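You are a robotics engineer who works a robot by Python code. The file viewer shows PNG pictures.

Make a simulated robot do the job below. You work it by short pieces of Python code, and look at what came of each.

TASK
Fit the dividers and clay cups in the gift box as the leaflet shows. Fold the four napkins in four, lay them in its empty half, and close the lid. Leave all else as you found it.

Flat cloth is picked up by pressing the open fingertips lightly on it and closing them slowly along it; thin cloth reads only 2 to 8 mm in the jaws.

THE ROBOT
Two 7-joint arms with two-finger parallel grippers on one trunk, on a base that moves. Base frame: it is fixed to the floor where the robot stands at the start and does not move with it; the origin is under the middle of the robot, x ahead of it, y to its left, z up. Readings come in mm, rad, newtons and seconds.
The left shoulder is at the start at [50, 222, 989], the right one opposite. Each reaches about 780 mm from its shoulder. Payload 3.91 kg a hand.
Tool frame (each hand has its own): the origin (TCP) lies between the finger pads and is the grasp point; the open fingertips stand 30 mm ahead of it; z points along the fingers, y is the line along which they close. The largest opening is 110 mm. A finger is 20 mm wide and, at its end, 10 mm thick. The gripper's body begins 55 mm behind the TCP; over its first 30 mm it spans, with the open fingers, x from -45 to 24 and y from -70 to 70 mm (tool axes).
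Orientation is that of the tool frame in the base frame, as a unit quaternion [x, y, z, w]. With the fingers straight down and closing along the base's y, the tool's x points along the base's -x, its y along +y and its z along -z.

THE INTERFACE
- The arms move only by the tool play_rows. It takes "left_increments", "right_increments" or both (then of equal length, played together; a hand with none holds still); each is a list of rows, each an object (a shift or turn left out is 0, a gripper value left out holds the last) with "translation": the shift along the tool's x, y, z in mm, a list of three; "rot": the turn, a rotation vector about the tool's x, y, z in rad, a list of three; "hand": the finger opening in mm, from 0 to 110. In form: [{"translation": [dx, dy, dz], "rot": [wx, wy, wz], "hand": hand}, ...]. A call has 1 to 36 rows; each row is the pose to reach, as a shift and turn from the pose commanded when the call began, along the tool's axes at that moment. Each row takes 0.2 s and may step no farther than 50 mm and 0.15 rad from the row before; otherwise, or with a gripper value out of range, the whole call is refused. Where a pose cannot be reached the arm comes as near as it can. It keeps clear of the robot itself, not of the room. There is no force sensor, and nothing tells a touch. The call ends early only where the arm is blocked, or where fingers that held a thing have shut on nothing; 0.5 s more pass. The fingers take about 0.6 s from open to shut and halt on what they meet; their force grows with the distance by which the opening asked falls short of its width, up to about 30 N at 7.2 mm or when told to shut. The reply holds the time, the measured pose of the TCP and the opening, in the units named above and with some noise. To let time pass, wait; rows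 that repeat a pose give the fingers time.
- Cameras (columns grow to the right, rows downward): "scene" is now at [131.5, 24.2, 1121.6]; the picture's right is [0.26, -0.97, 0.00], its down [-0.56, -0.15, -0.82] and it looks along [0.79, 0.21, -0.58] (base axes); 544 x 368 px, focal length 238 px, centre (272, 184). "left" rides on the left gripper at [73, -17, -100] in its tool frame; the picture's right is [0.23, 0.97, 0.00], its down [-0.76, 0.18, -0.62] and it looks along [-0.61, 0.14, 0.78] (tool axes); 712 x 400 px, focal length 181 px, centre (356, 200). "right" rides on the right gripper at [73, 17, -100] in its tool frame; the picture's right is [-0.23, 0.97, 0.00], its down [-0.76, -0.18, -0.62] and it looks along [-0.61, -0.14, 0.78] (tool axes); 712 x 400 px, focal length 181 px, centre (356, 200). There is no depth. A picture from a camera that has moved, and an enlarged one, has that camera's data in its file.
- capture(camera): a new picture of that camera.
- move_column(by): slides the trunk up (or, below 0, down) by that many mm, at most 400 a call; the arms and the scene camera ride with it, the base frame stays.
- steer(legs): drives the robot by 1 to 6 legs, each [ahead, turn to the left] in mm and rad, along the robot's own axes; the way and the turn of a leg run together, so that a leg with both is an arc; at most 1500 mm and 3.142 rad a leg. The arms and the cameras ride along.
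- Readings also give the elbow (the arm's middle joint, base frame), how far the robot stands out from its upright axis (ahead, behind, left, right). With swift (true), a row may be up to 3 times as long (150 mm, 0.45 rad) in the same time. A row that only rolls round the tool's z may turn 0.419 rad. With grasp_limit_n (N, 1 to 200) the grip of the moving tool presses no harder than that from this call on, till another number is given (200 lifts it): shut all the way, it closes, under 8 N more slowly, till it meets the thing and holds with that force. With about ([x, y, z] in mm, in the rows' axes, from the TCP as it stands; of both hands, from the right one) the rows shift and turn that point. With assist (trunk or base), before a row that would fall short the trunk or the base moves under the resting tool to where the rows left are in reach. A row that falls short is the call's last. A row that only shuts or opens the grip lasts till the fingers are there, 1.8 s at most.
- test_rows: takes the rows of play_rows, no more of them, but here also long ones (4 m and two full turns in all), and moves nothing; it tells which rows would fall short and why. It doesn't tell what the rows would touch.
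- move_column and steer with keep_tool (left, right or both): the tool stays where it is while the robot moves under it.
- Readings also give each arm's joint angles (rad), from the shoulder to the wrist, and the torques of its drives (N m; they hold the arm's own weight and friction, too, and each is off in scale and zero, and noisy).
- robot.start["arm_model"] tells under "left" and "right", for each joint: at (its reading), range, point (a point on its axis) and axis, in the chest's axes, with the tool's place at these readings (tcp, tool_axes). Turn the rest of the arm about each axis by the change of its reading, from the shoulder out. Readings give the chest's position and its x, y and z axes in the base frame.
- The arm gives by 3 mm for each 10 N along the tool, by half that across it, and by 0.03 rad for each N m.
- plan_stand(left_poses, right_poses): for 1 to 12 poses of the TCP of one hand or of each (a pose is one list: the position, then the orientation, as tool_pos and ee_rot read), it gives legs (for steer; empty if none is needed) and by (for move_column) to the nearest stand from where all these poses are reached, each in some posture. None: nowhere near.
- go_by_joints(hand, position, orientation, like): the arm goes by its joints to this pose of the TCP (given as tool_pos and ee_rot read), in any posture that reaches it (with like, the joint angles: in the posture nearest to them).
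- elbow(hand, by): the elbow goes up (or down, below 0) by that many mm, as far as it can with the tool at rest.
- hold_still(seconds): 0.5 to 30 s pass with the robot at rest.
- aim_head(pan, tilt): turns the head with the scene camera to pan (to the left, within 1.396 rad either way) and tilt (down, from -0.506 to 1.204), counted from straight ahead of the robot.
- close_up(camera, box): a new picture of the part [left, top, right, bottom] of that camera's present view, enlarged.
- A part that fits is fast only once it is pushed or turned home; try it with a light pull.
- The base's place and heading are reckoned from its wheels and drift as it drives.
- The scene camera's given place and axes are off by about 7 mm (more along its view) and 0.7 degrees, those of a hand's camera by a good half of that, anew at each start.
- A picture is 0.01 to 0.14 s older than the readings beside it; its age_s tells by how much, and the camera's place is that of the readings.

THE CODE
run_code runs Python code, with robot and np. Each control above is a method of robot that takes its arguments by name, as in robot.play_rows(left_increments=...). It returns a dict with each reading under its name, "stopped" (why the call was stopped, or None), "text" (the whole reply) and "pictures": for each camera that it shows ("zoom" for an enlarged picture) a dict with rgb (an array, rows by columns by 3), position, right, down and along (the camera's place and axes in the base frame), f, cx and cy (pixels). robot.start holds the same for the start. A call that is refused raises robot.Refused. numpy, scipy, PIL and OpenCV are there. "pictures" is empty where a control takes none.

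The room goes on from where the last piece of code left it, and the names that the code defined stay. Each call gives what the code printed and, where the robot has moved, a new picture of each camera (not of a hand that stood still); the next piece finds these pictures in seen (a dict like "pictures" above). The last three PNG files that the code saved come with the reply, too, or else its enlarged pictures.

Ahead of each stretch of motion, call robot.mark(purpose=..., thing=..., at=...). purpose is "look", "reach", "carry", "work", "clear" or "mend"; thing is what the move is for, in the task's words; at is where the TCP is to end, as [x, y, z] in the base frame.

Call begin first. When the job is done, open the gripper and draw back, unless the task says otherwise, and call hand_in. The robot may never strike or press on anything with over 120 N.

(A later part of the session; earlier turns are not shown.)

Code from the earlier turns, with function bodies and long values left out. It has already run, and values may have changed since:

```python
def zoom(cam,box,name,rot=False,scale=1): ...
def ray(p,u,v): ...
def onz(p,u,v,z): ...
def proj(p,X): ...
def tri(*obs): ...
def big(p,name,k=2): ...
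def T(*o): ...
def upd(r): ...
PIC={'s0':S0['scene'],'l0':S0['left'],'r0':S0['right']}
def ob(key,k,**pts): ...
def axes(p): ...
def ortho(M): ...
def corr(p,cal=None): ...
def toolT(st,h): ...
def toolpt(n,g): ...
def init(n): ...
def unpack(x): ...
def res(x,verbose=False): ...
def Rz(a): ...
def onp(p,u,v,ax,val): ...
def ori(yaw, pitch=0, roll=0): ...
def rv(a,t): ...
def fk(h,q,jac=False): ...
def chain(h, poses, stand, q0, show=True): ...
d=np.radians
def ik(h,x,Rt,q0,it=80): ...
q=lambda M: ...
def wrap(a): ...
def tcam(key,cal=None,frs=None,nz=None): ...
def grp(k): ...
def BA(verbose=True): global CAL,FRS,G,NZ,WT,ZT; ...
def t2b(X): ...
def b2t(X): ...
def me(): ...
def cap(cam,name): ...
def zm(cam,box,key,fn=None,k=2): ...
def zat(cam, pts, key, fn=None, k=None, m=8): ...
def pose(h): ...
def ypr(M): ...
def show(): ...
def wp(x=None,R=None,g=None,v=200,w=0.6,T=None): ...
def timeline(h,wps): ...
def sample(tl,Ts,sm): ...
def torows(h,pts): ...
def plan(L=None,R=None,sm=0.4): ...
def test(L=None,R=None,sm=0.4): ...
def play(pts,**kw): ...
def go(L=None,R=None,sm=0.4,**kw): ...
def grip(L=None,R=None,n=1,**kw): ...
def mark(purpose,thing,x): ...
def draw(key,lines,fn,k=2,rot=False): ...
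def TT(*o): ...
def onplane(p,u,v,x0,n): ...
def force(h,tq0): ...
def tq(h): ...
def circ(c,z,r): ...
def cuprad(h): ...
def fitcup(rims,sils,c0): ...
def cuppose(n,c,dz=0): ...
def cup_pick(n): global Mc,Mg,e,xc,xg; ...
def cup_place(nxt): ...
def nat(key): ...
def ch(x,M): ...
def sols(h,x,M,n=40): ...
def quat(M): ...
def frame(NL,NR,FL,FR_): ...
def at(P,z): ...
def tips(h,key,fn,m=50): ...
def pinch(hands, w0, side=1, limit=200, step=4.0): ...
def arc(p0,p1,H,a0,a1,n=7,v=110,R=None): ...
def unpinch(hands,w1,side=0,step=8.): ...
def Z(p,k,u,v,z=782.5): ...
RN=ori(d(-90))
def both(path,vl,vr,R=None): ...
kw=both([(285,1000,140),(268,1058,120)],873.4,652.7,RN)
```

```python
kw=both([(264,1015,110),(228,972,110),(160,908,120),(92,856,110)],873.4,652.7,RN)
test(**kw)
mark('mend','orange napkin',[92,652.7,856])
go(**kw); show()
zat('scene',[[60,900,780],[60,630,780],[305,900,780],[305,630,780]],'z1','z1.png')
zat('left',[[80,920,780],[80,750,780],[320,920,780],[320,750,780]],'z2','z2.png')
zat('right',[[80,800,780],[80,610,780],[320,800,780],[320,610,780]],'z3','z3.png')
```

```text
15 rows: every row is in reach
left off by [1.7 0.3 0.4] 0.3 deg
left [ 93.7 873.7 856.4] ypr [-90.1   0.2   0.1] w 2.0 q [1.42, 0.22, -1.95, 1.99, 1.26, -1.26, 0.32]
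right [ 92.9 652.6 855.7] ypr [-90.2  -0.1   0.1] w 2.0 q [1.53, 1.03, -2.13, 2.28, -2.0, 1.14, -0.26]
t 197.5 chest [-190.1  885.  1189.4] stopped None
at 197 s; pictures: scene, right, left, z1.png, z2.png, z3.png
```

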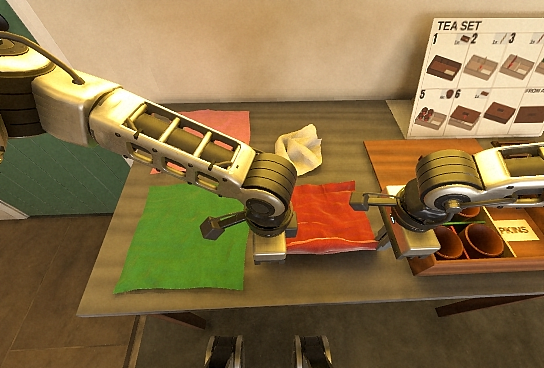

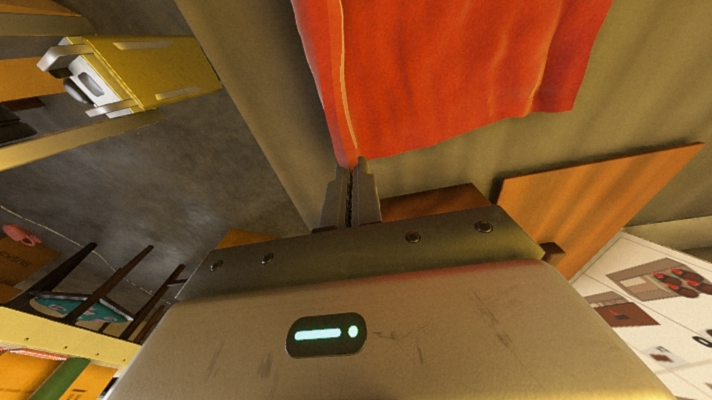

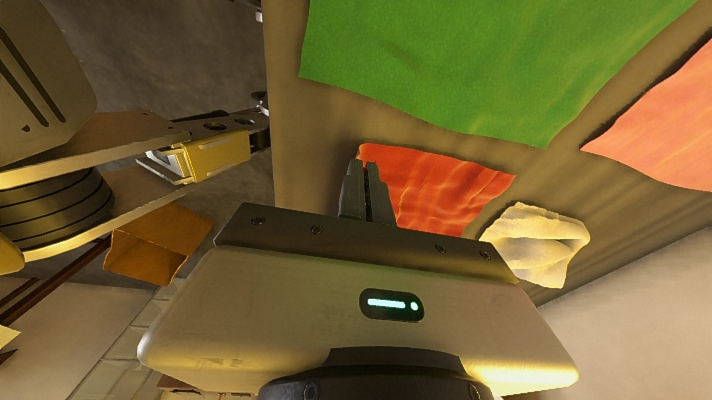

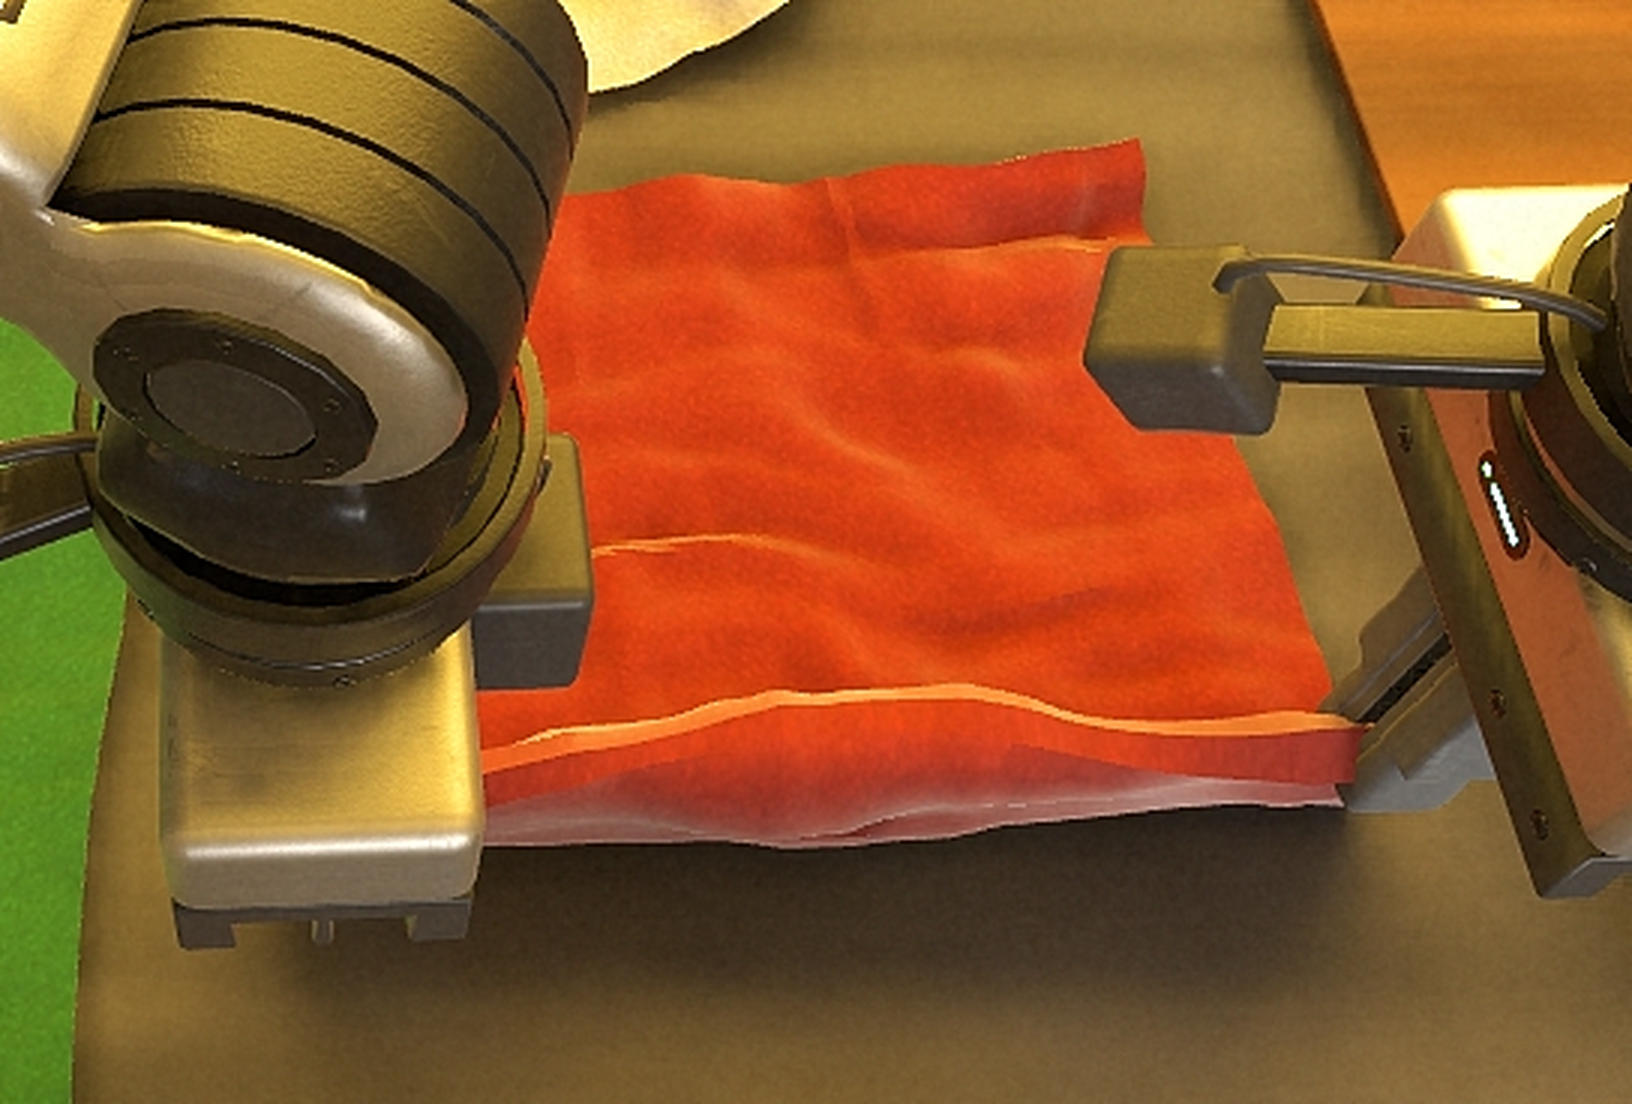

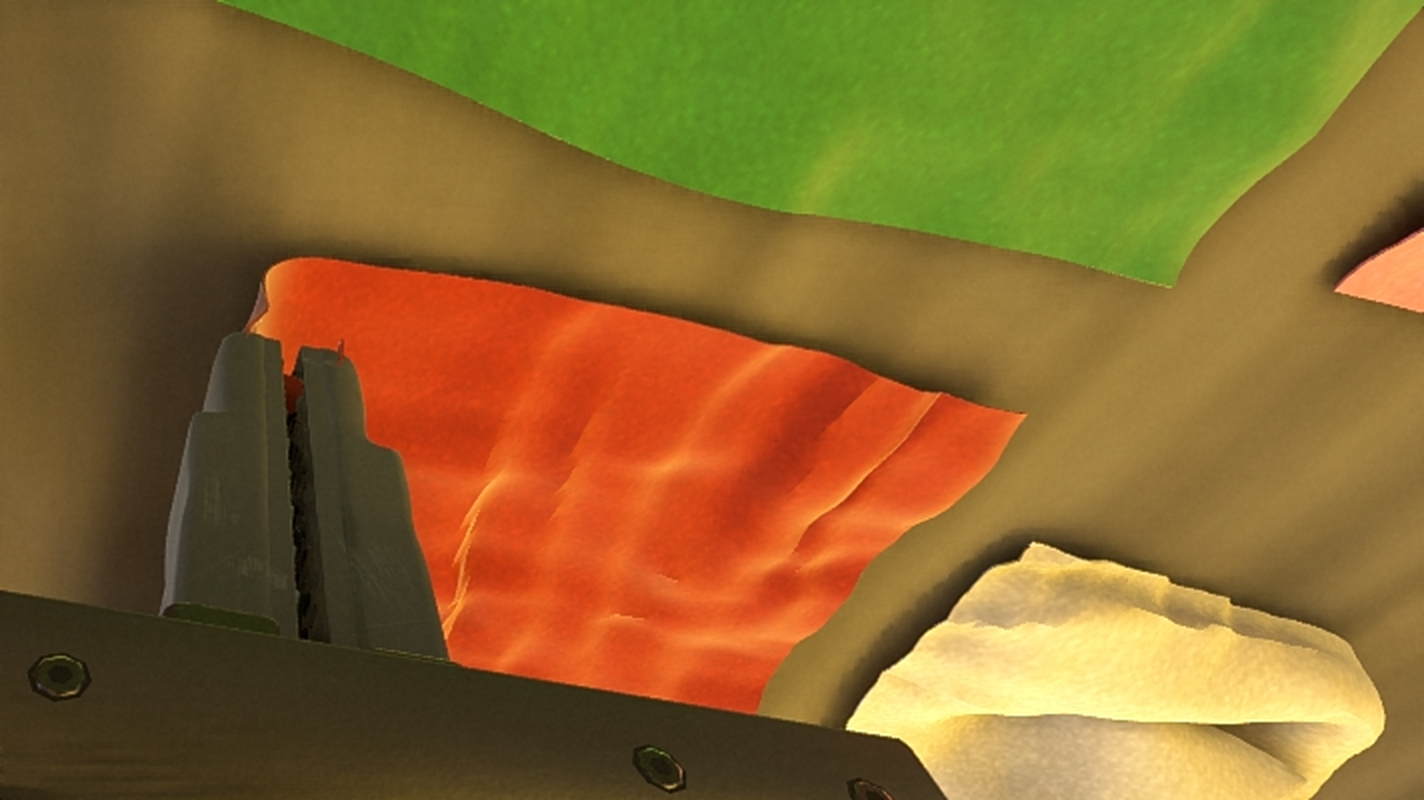

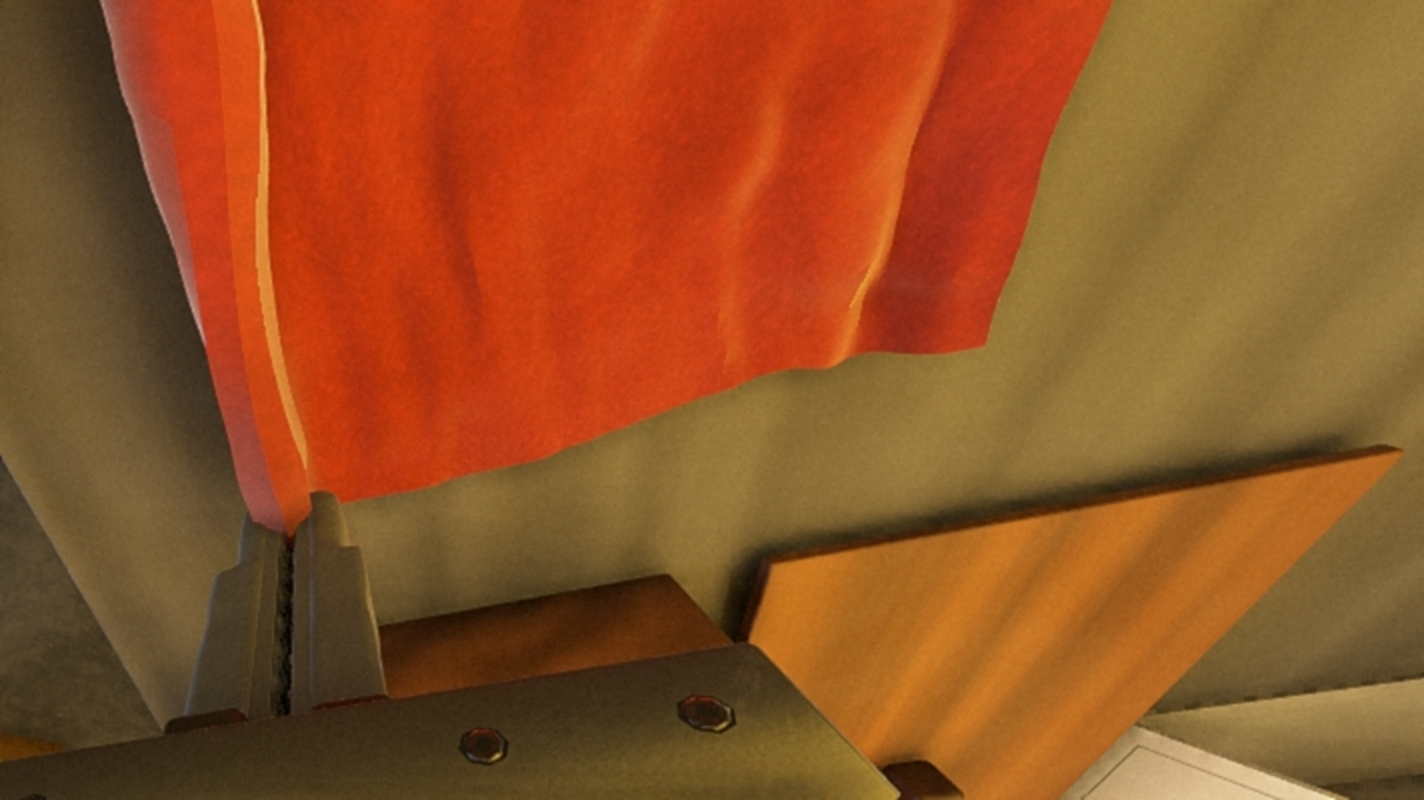

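```python
print(Z('z2',2,1025,413) if False else Z(tcam('z2'),2,1025,413))
print(TT(('z3',2,986,345),('z1',3,1140,140)))
print(Z(tcam('z3'),2,986,345),Z(tcam('z3'),2,838,365),Z(tcam('z3'),2,550,455),Z(tcam('z2'),2,600,303))
```

```text
[279.  883.9 782.5]
(array([269.8, 650.5, 799.6]), array([0.2, 0.2]))
[287.2 642.8 782.5] [248.5 646.6 782.5] [169.2 638.2 782.5] [166.4 887.1 782.5]
at 197 s; pictures: none, as the robot has not moved
```

```python
path=[(120,875,110),(160,882,110),(205,868,110),(238,841,100),(253,819,80)]
L_=[wp([u,873.4-3*(u-93)/160,z],RN,v=v) for u,z,v in path]
R_=[wp([u-1*(u-93)/160,652.7+2*(u-93)/160,z],RN,v=v) for u,z,v in path]
mark('work','orange napkin, first fold',[252,654.7,819])
go(L=L_,R=R_); show()
zat('scene',[[120,900,780],[120,630,780],[305,900,780],[305,630,780]],'z1','z1.png')
zat('left',[[130,920,780],[130,820,780],[320,920,780],[320,820,780]],'z2','z2.png')
zat('right',[[130,760,780],[130,620,780],[320,760,780],[320,620,780]],'z3','z3.png')
```

```text
left off by [-1.5  0.5 -1.4] 0.2 deg
left [251.5 870.9 817.6] ypr [-90.2  -0.    0. ] w 2.0 q [1.37, 0.16, -1.91, 1.35, 1.44, -1.17, -0.28]
right [251.5 654.5 819. ] ypr [-89.8   0.2   0.1] w 2.0 q [1.46, 0.7, -2.02, 1.59, -1.68, 1.06, -0.68]
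t 200.4 chest [-190.1  885.  1188. ] stopped None
at 200 s; pictures: scene, right, left, z1.png, z2.png, z3.png
```

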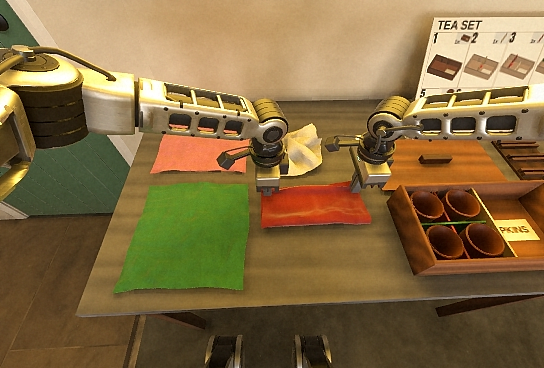

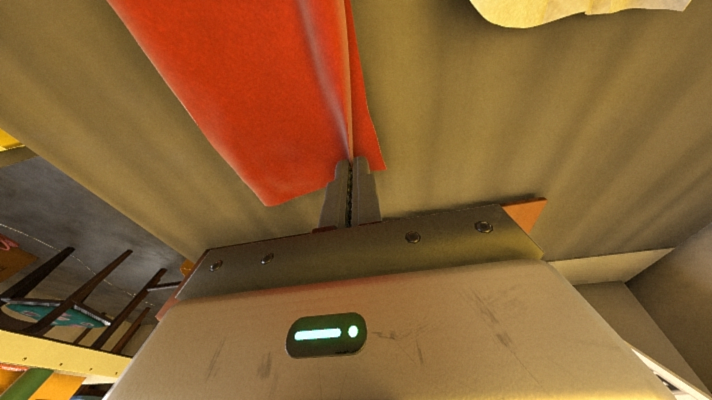

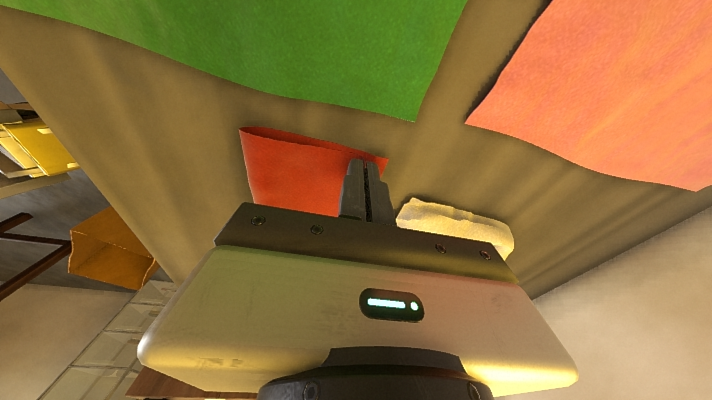

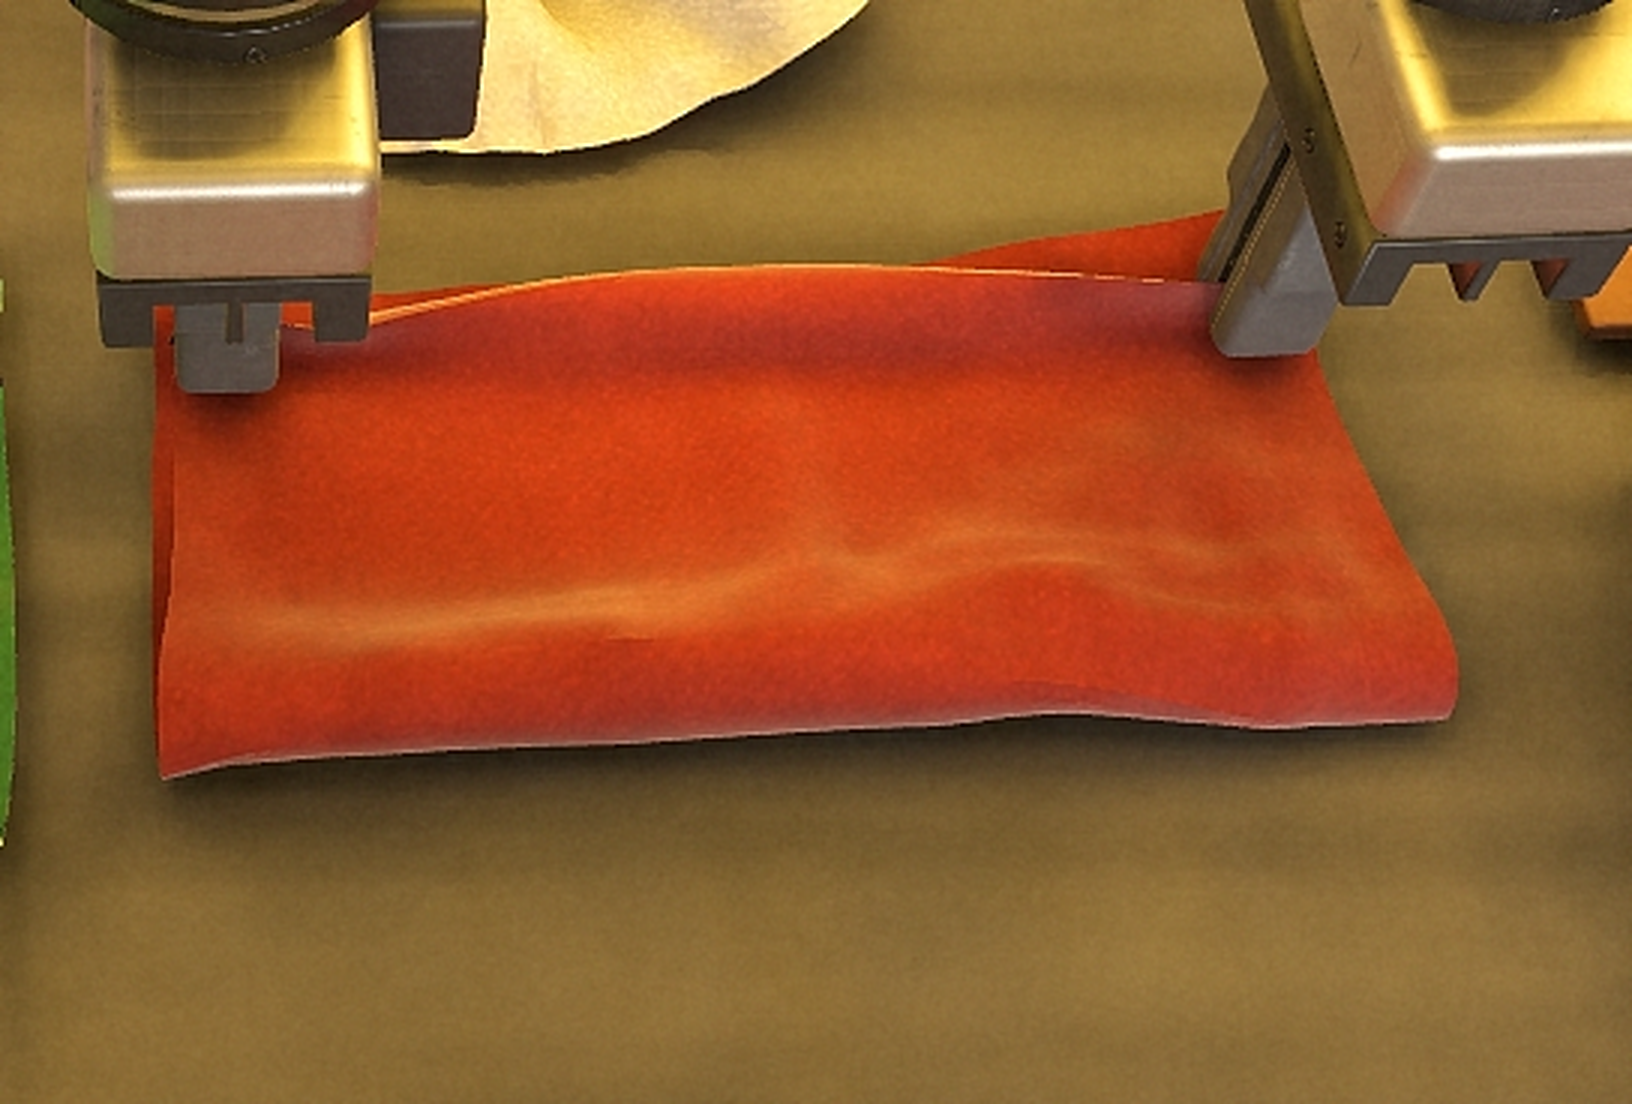

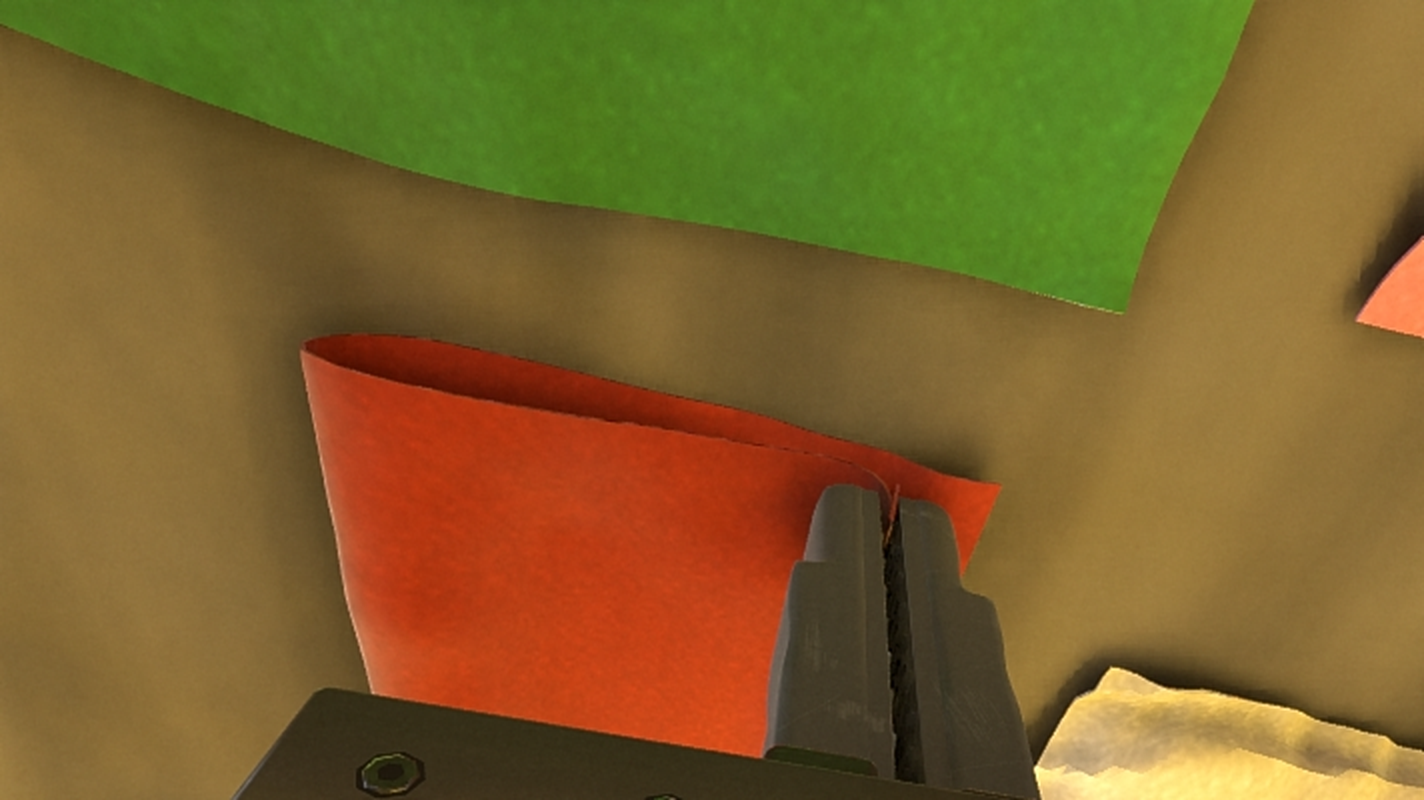

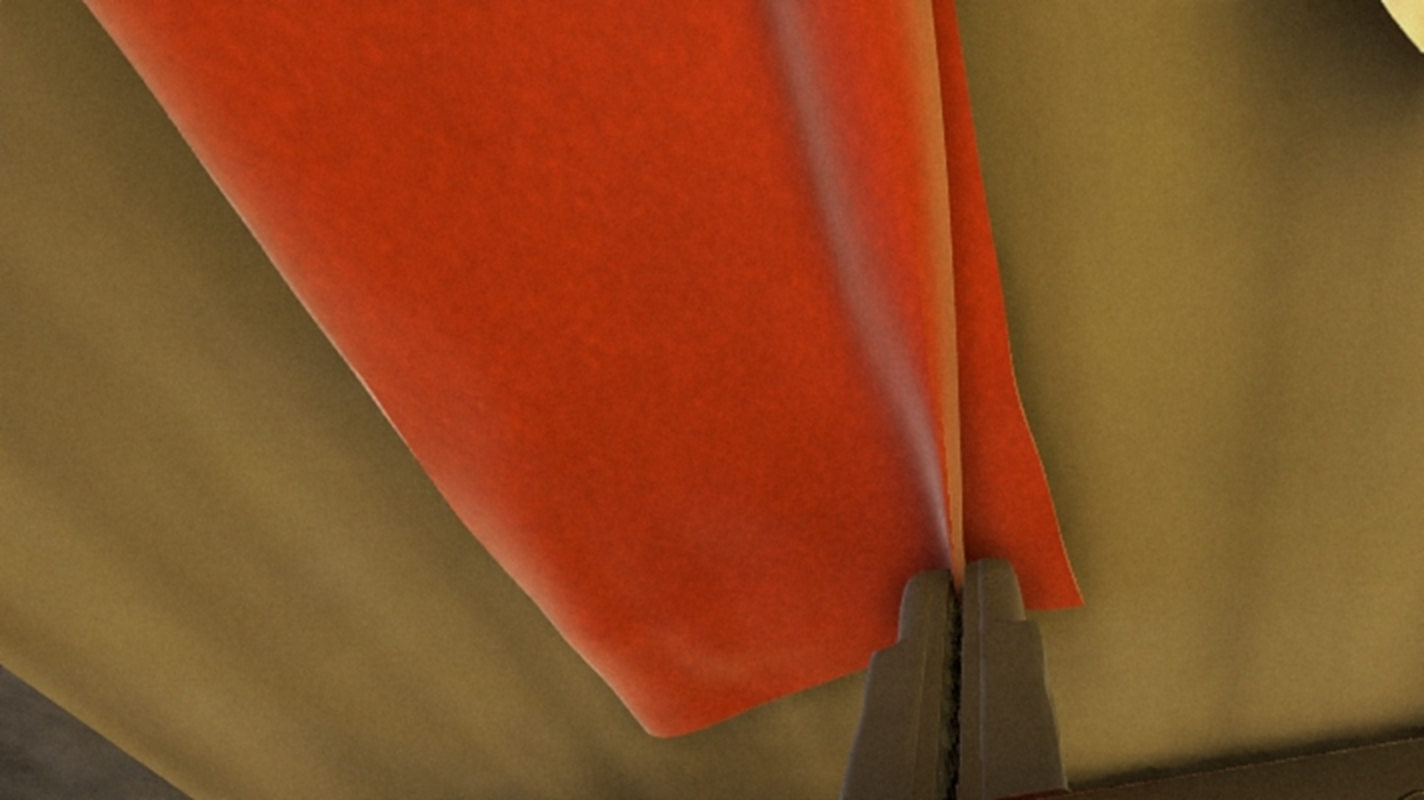

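```python
mark('clear','orange napkin, first fold',[300,654.5,850])
unpinch(['left','right'],26,side=0.7)
xl,_=pose('left');xr,_=pose('right')
go(L=[wp([xl[0]+10,xl[1],816.5],RN,v=60),wp([xl[0]+27,xl[1],816.5],RN,v=70),wp([xl[0]+34,xl[1]+5,845],RN,v=120),wp([xl[0]+10,xl[1]+50,900],RN,32,v=160)],
   R=[wp([xr[0]+10,xr[1],816.5],RN,v=60),wp([xr[0]+27,xr[1],816.5],RN,v=70),wp([xr[0]+34,xr[1],845],RN,v=120),wp([xr[0]+5,xr[1]-2,895],ori(d(-110)),32,v=160)])
show()
zat('scene',[[120,900,780],[120,630,780],[305,900,780],[305,630,780]],'z1','z1.png')
zat('left',[[130,920,780],[130,820,780],[320,920,780],[320,820,780]],'z2','z2.png')
zat('right',[[130,760,780],[130,620,780],[320,760,780],[320,620,780]],'z3','z3.png')
```

```text
width 25.4 25.4 None
left [270.6 920.8 900.5] ypr [-89.7   0.   -0.2] w 31.6 q [1.53, 0.34, -1.84, 1.52, 1.55, -1.29, -0.34]
right [264.8 651.5 896. ] ypr [-109.8   -0.3    0. ] w 32.4 q [1.6, 0.76, -1.94, 1.65, -1.58, 1.21, -0.37]
t 203.6 chest [-190.1  885.  1188. ] stopped None
at 204 s; pictures: scene, right, left, z1.png, z2.png, z3.png
```

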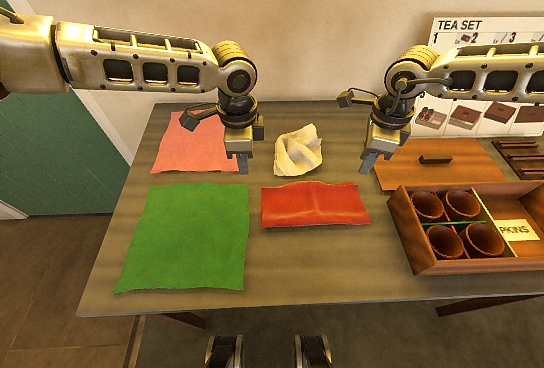

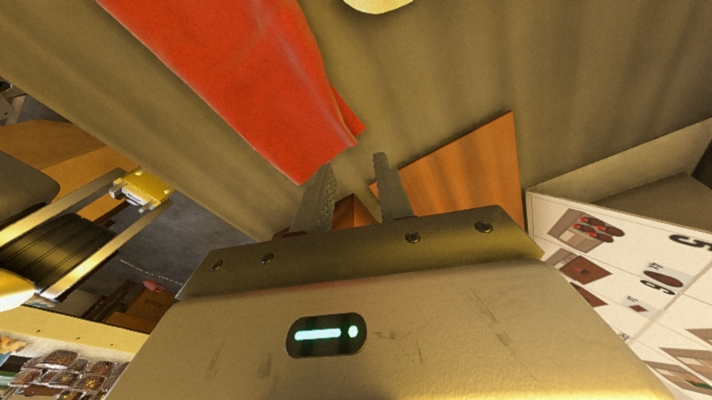

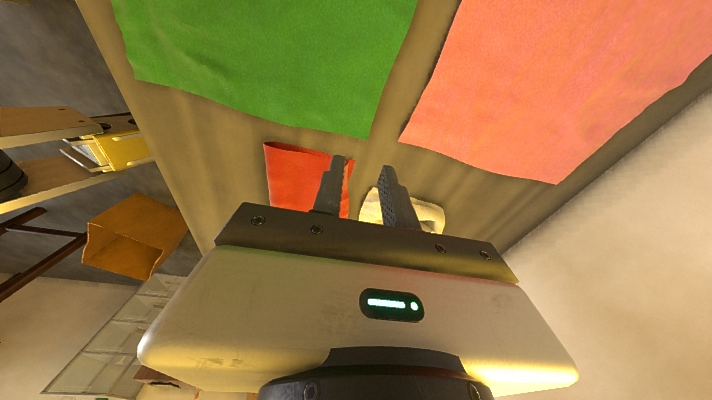

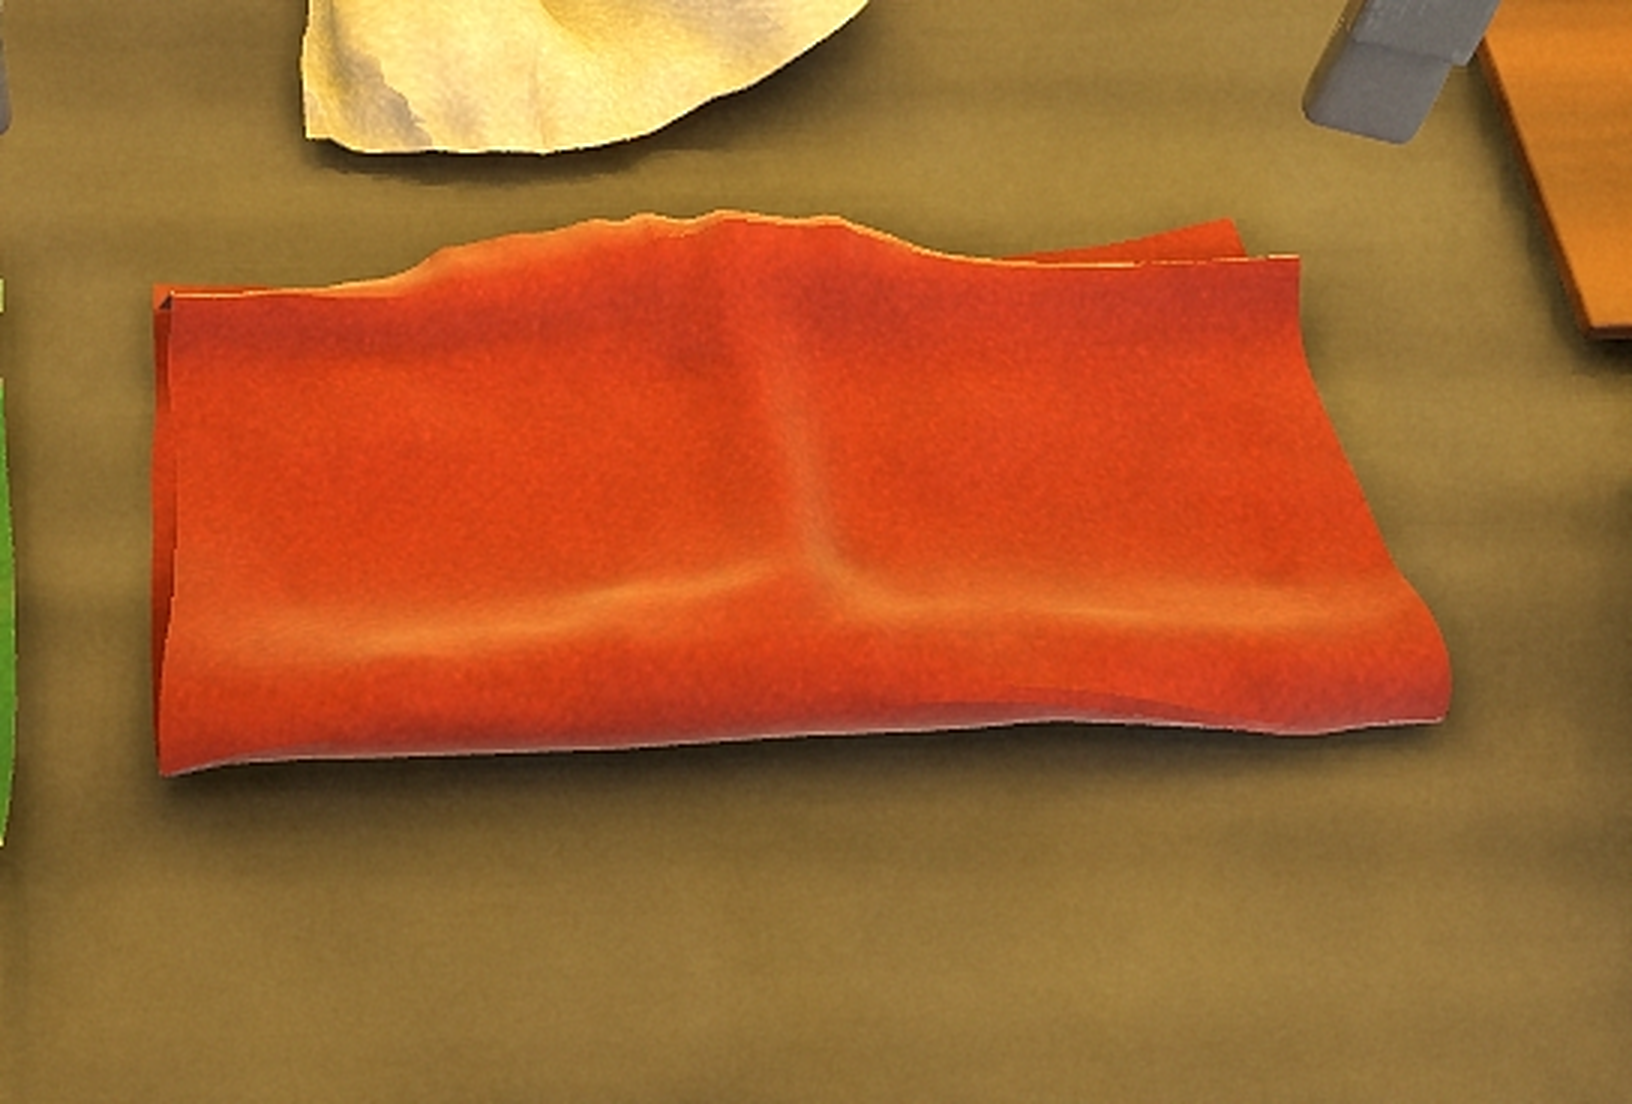

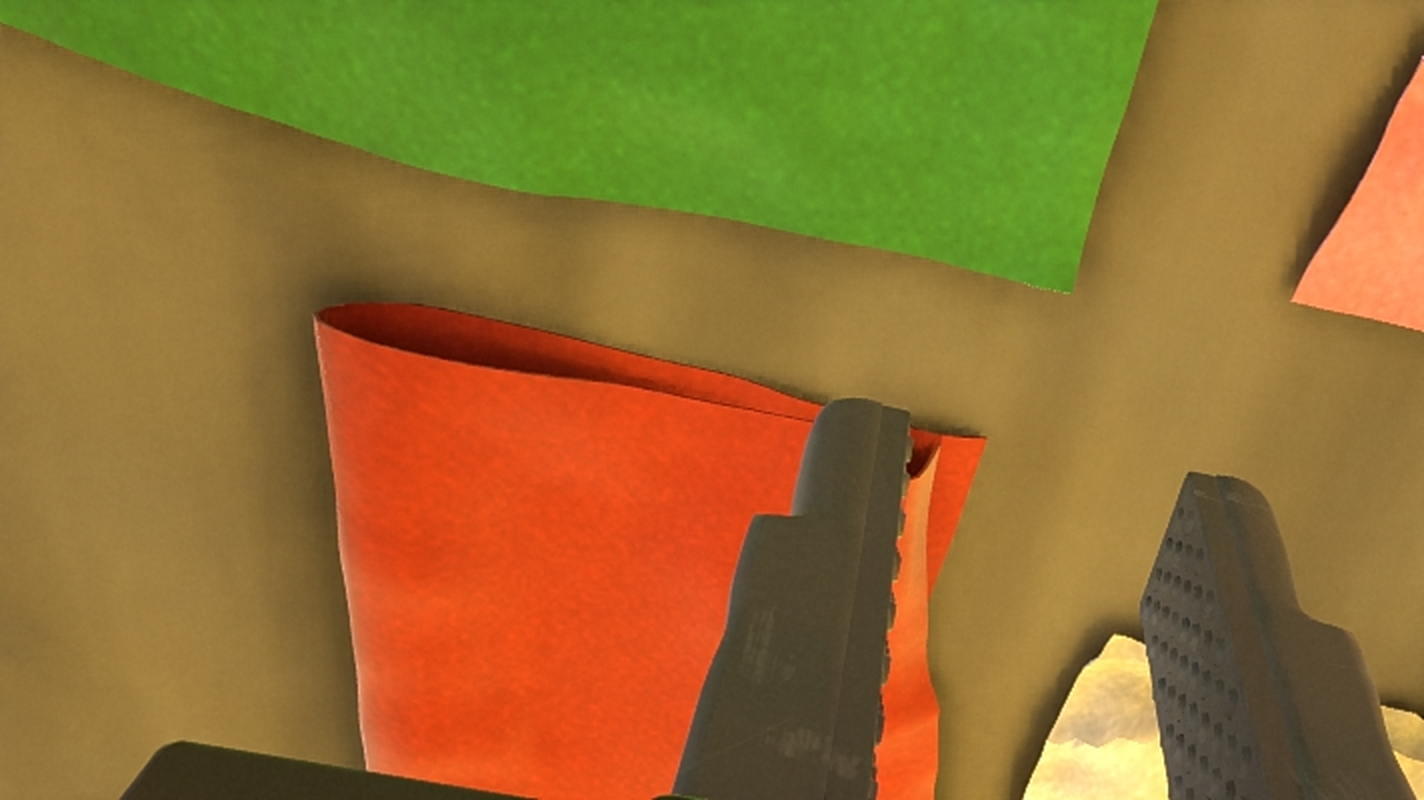

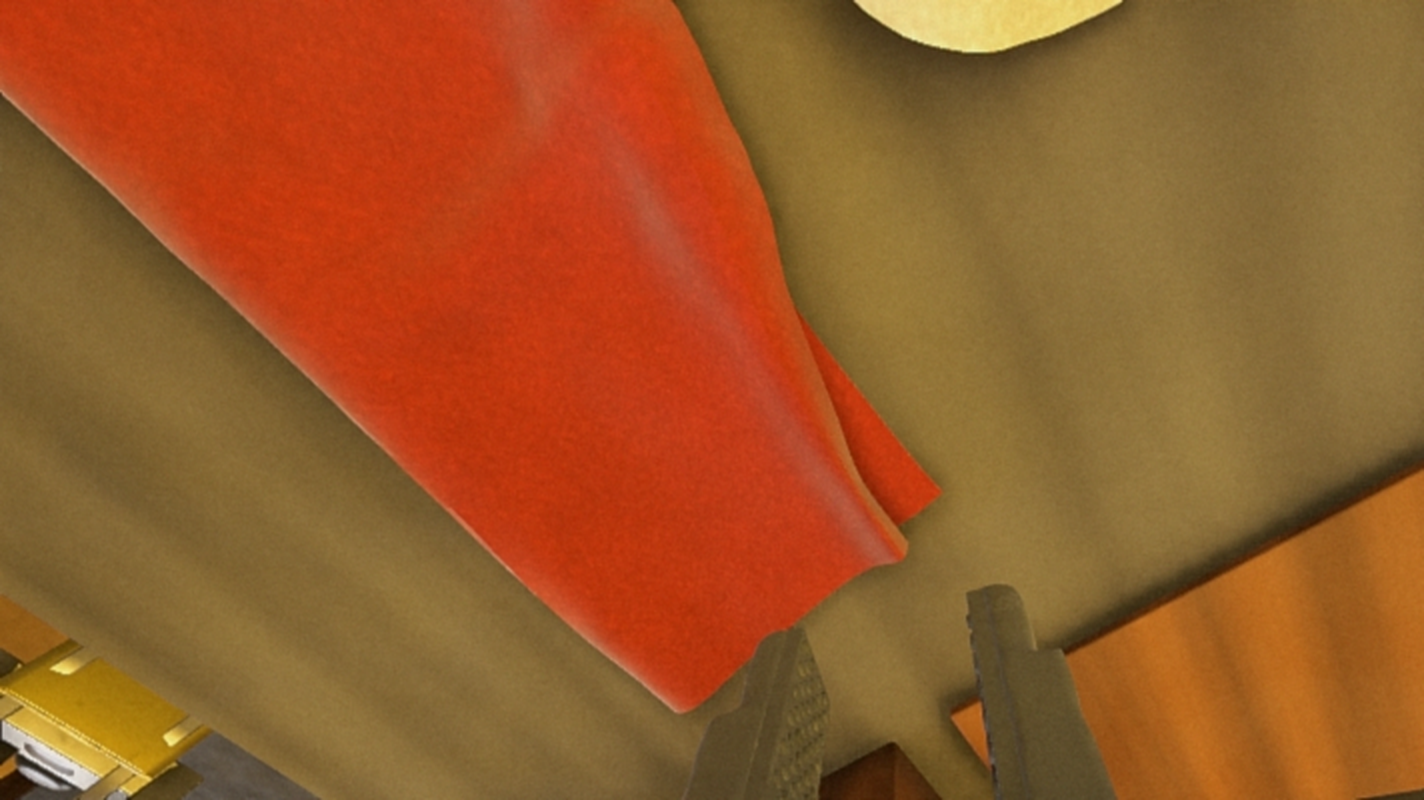

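```python
print('NR',TT(('z1',3,1446,716),('z3',2,681,712)))
print('FR bottom',TT(('z1',3,1228,219),('z3',2,941,492)))
print('FR top',TT(('z1',3,1299,257),('z3',2,905,550)))
print('NL',TT(('z1',3,161,776),('z2',2,314,317)))
print('FL bottom',TT(('z1',3,155,286),('z2',2,986,437)))
print('FL top',TT(('z1',3,162,307),('z2',2,940,440)))
for z in (783,788,792): print(z,Z(tcam('z1'),3,1370,510,z),Z(tcam('z3'),2,810,612,z), Z(tcam('z2'),2,620,383,z),Z(tcam('z1'),3,176,540,z))
R2=ori(d(-180))
test(R=[wp([212,650,850],R2),wp([212,650,809],R2),wp([212,760,880],R2),wp([212,862,822],R2)])
```

```text
NR (array([158.6, 636.9, 783.2]), array([0.4, 0.4]))
FR bottom (array([278.8, 651.3, 782.6]), array([0.3, 0.3]))
FR top (array([261.8, 644. , 791.7]), array([1.5, 1.5]))
NL (array([155. , 886.4, 787.3]), array([1.1, 1.1]))
FL bottom (array([274.2, 885.8, 777.1]), array([0.7, 0.7]))
FL top (array([265.8, 884.6, 781. ]), array([0.2, 0.2]))
783 [204.9 639.7 783. ] [222.5 642.3 783. ] [206.8 883.1 783. ] [207.5 883.2 783. ]
788 [202.1 642.1 788. ] [224.4 643.9 788. ] [207.7 885.6 788. ] [204.7 883.2 788. ]
792 [199.9 644.  792. ] [226.  645.2 792. ] [208.5 887.6 792. ] [202.5 883.1 792. ]
20 rows: right hand would fall short: row 20 (row 20: the arm would meet the other arm; short by 4.0 mm and 0.0 rad; the last pose is in reach with the trunk moved by -50.0 mm; with assist the robot looks for a place from which the rows are in reach)
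at 204 s; pictures: scene
```

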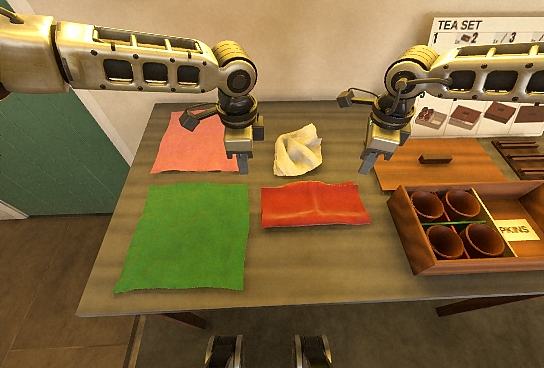

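```python
RA=ori(d(-175.5))
kw=dict(R=[wp([222,653,865],ori(d(-165)),36,v=160,w=0.9),wp([213,653.5,832],RA,36,v=100)],
        L=[wp([150,1060,915],RN,32,v=220),wp([62,1158,885],RN,32,v=200)])
test(**kw)
mark('reach','orange napkin, right end',[213,653.5,809])
go(**kw);show()
tips('right','z3','z3.png',m=70)
zat('scene',[[140,720,780],[140,610,780],[295,720,780],[295,610,780]],'z1','z1.png')
```

```text
11 rows: every row is in reach
Traceback (most recent call last):
  File "code82", line 6, in <module>
    go(**kw);show()
    ~~^^^^^^
  File "code21", line 78, in go
    def go(L=None,R=None,sm=0.4,**kw): return play(plan(L,R,sm),**kw)
                                              ~~~~^^^^^^^^^^^^^^^^^^^
  File "code21", line 72, in play
    r=upd(robot.play_rows(**kw))
          ~~~~~~~~~~~~~~~^^^^^^
Refused: row 3 steps farther than a row can; nothing moved
at 204 s; pictures: scene
```

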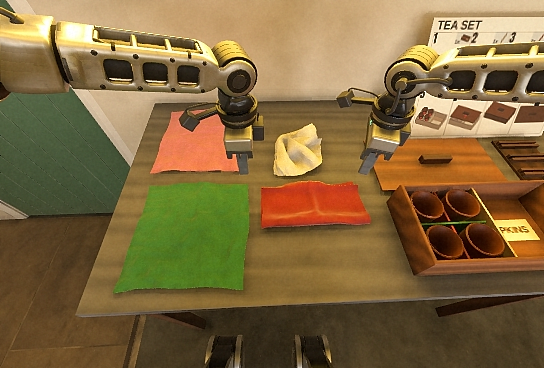

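```python
kw=dict(R=[wp([222,653,865],ori(d(-165)),36,v=160,w=0.7),wp([213,653.5,832],RA,36,v=100)],
        L=[wp([150,1060,915],RN,32,v=220),wp([62,1158,885],RN,32,v=200)])
go(**kw);show()
tips('right','z3','z3.png',m=70)
zat('scene',[[140,720,780],[140,610,780],[295,720,780],[295,610,780]],'z1','z1.png')
```

```text
left off by [ 0.8  0.7 -1.1] 0.2 deg
left [  62.8 1158.7  883.9] ypr [-90.2   0.1   0.1] w 31.6 q [1.53, 1.45, -2.09, 2.47, 1.11, -1.23, -0.43]
right [213.7 653.8 831.7] ypr [-175.6    0.3   -0.1] w 35.5 q [1.47, 0.8, -2.01, 1.77, -1.75, 1.09, 0.92]
t 207.2 chest [-190.   885.1 1189.9] stopped None
at 207 s; pictures: scene, right, left, z3.png, z1.png
```

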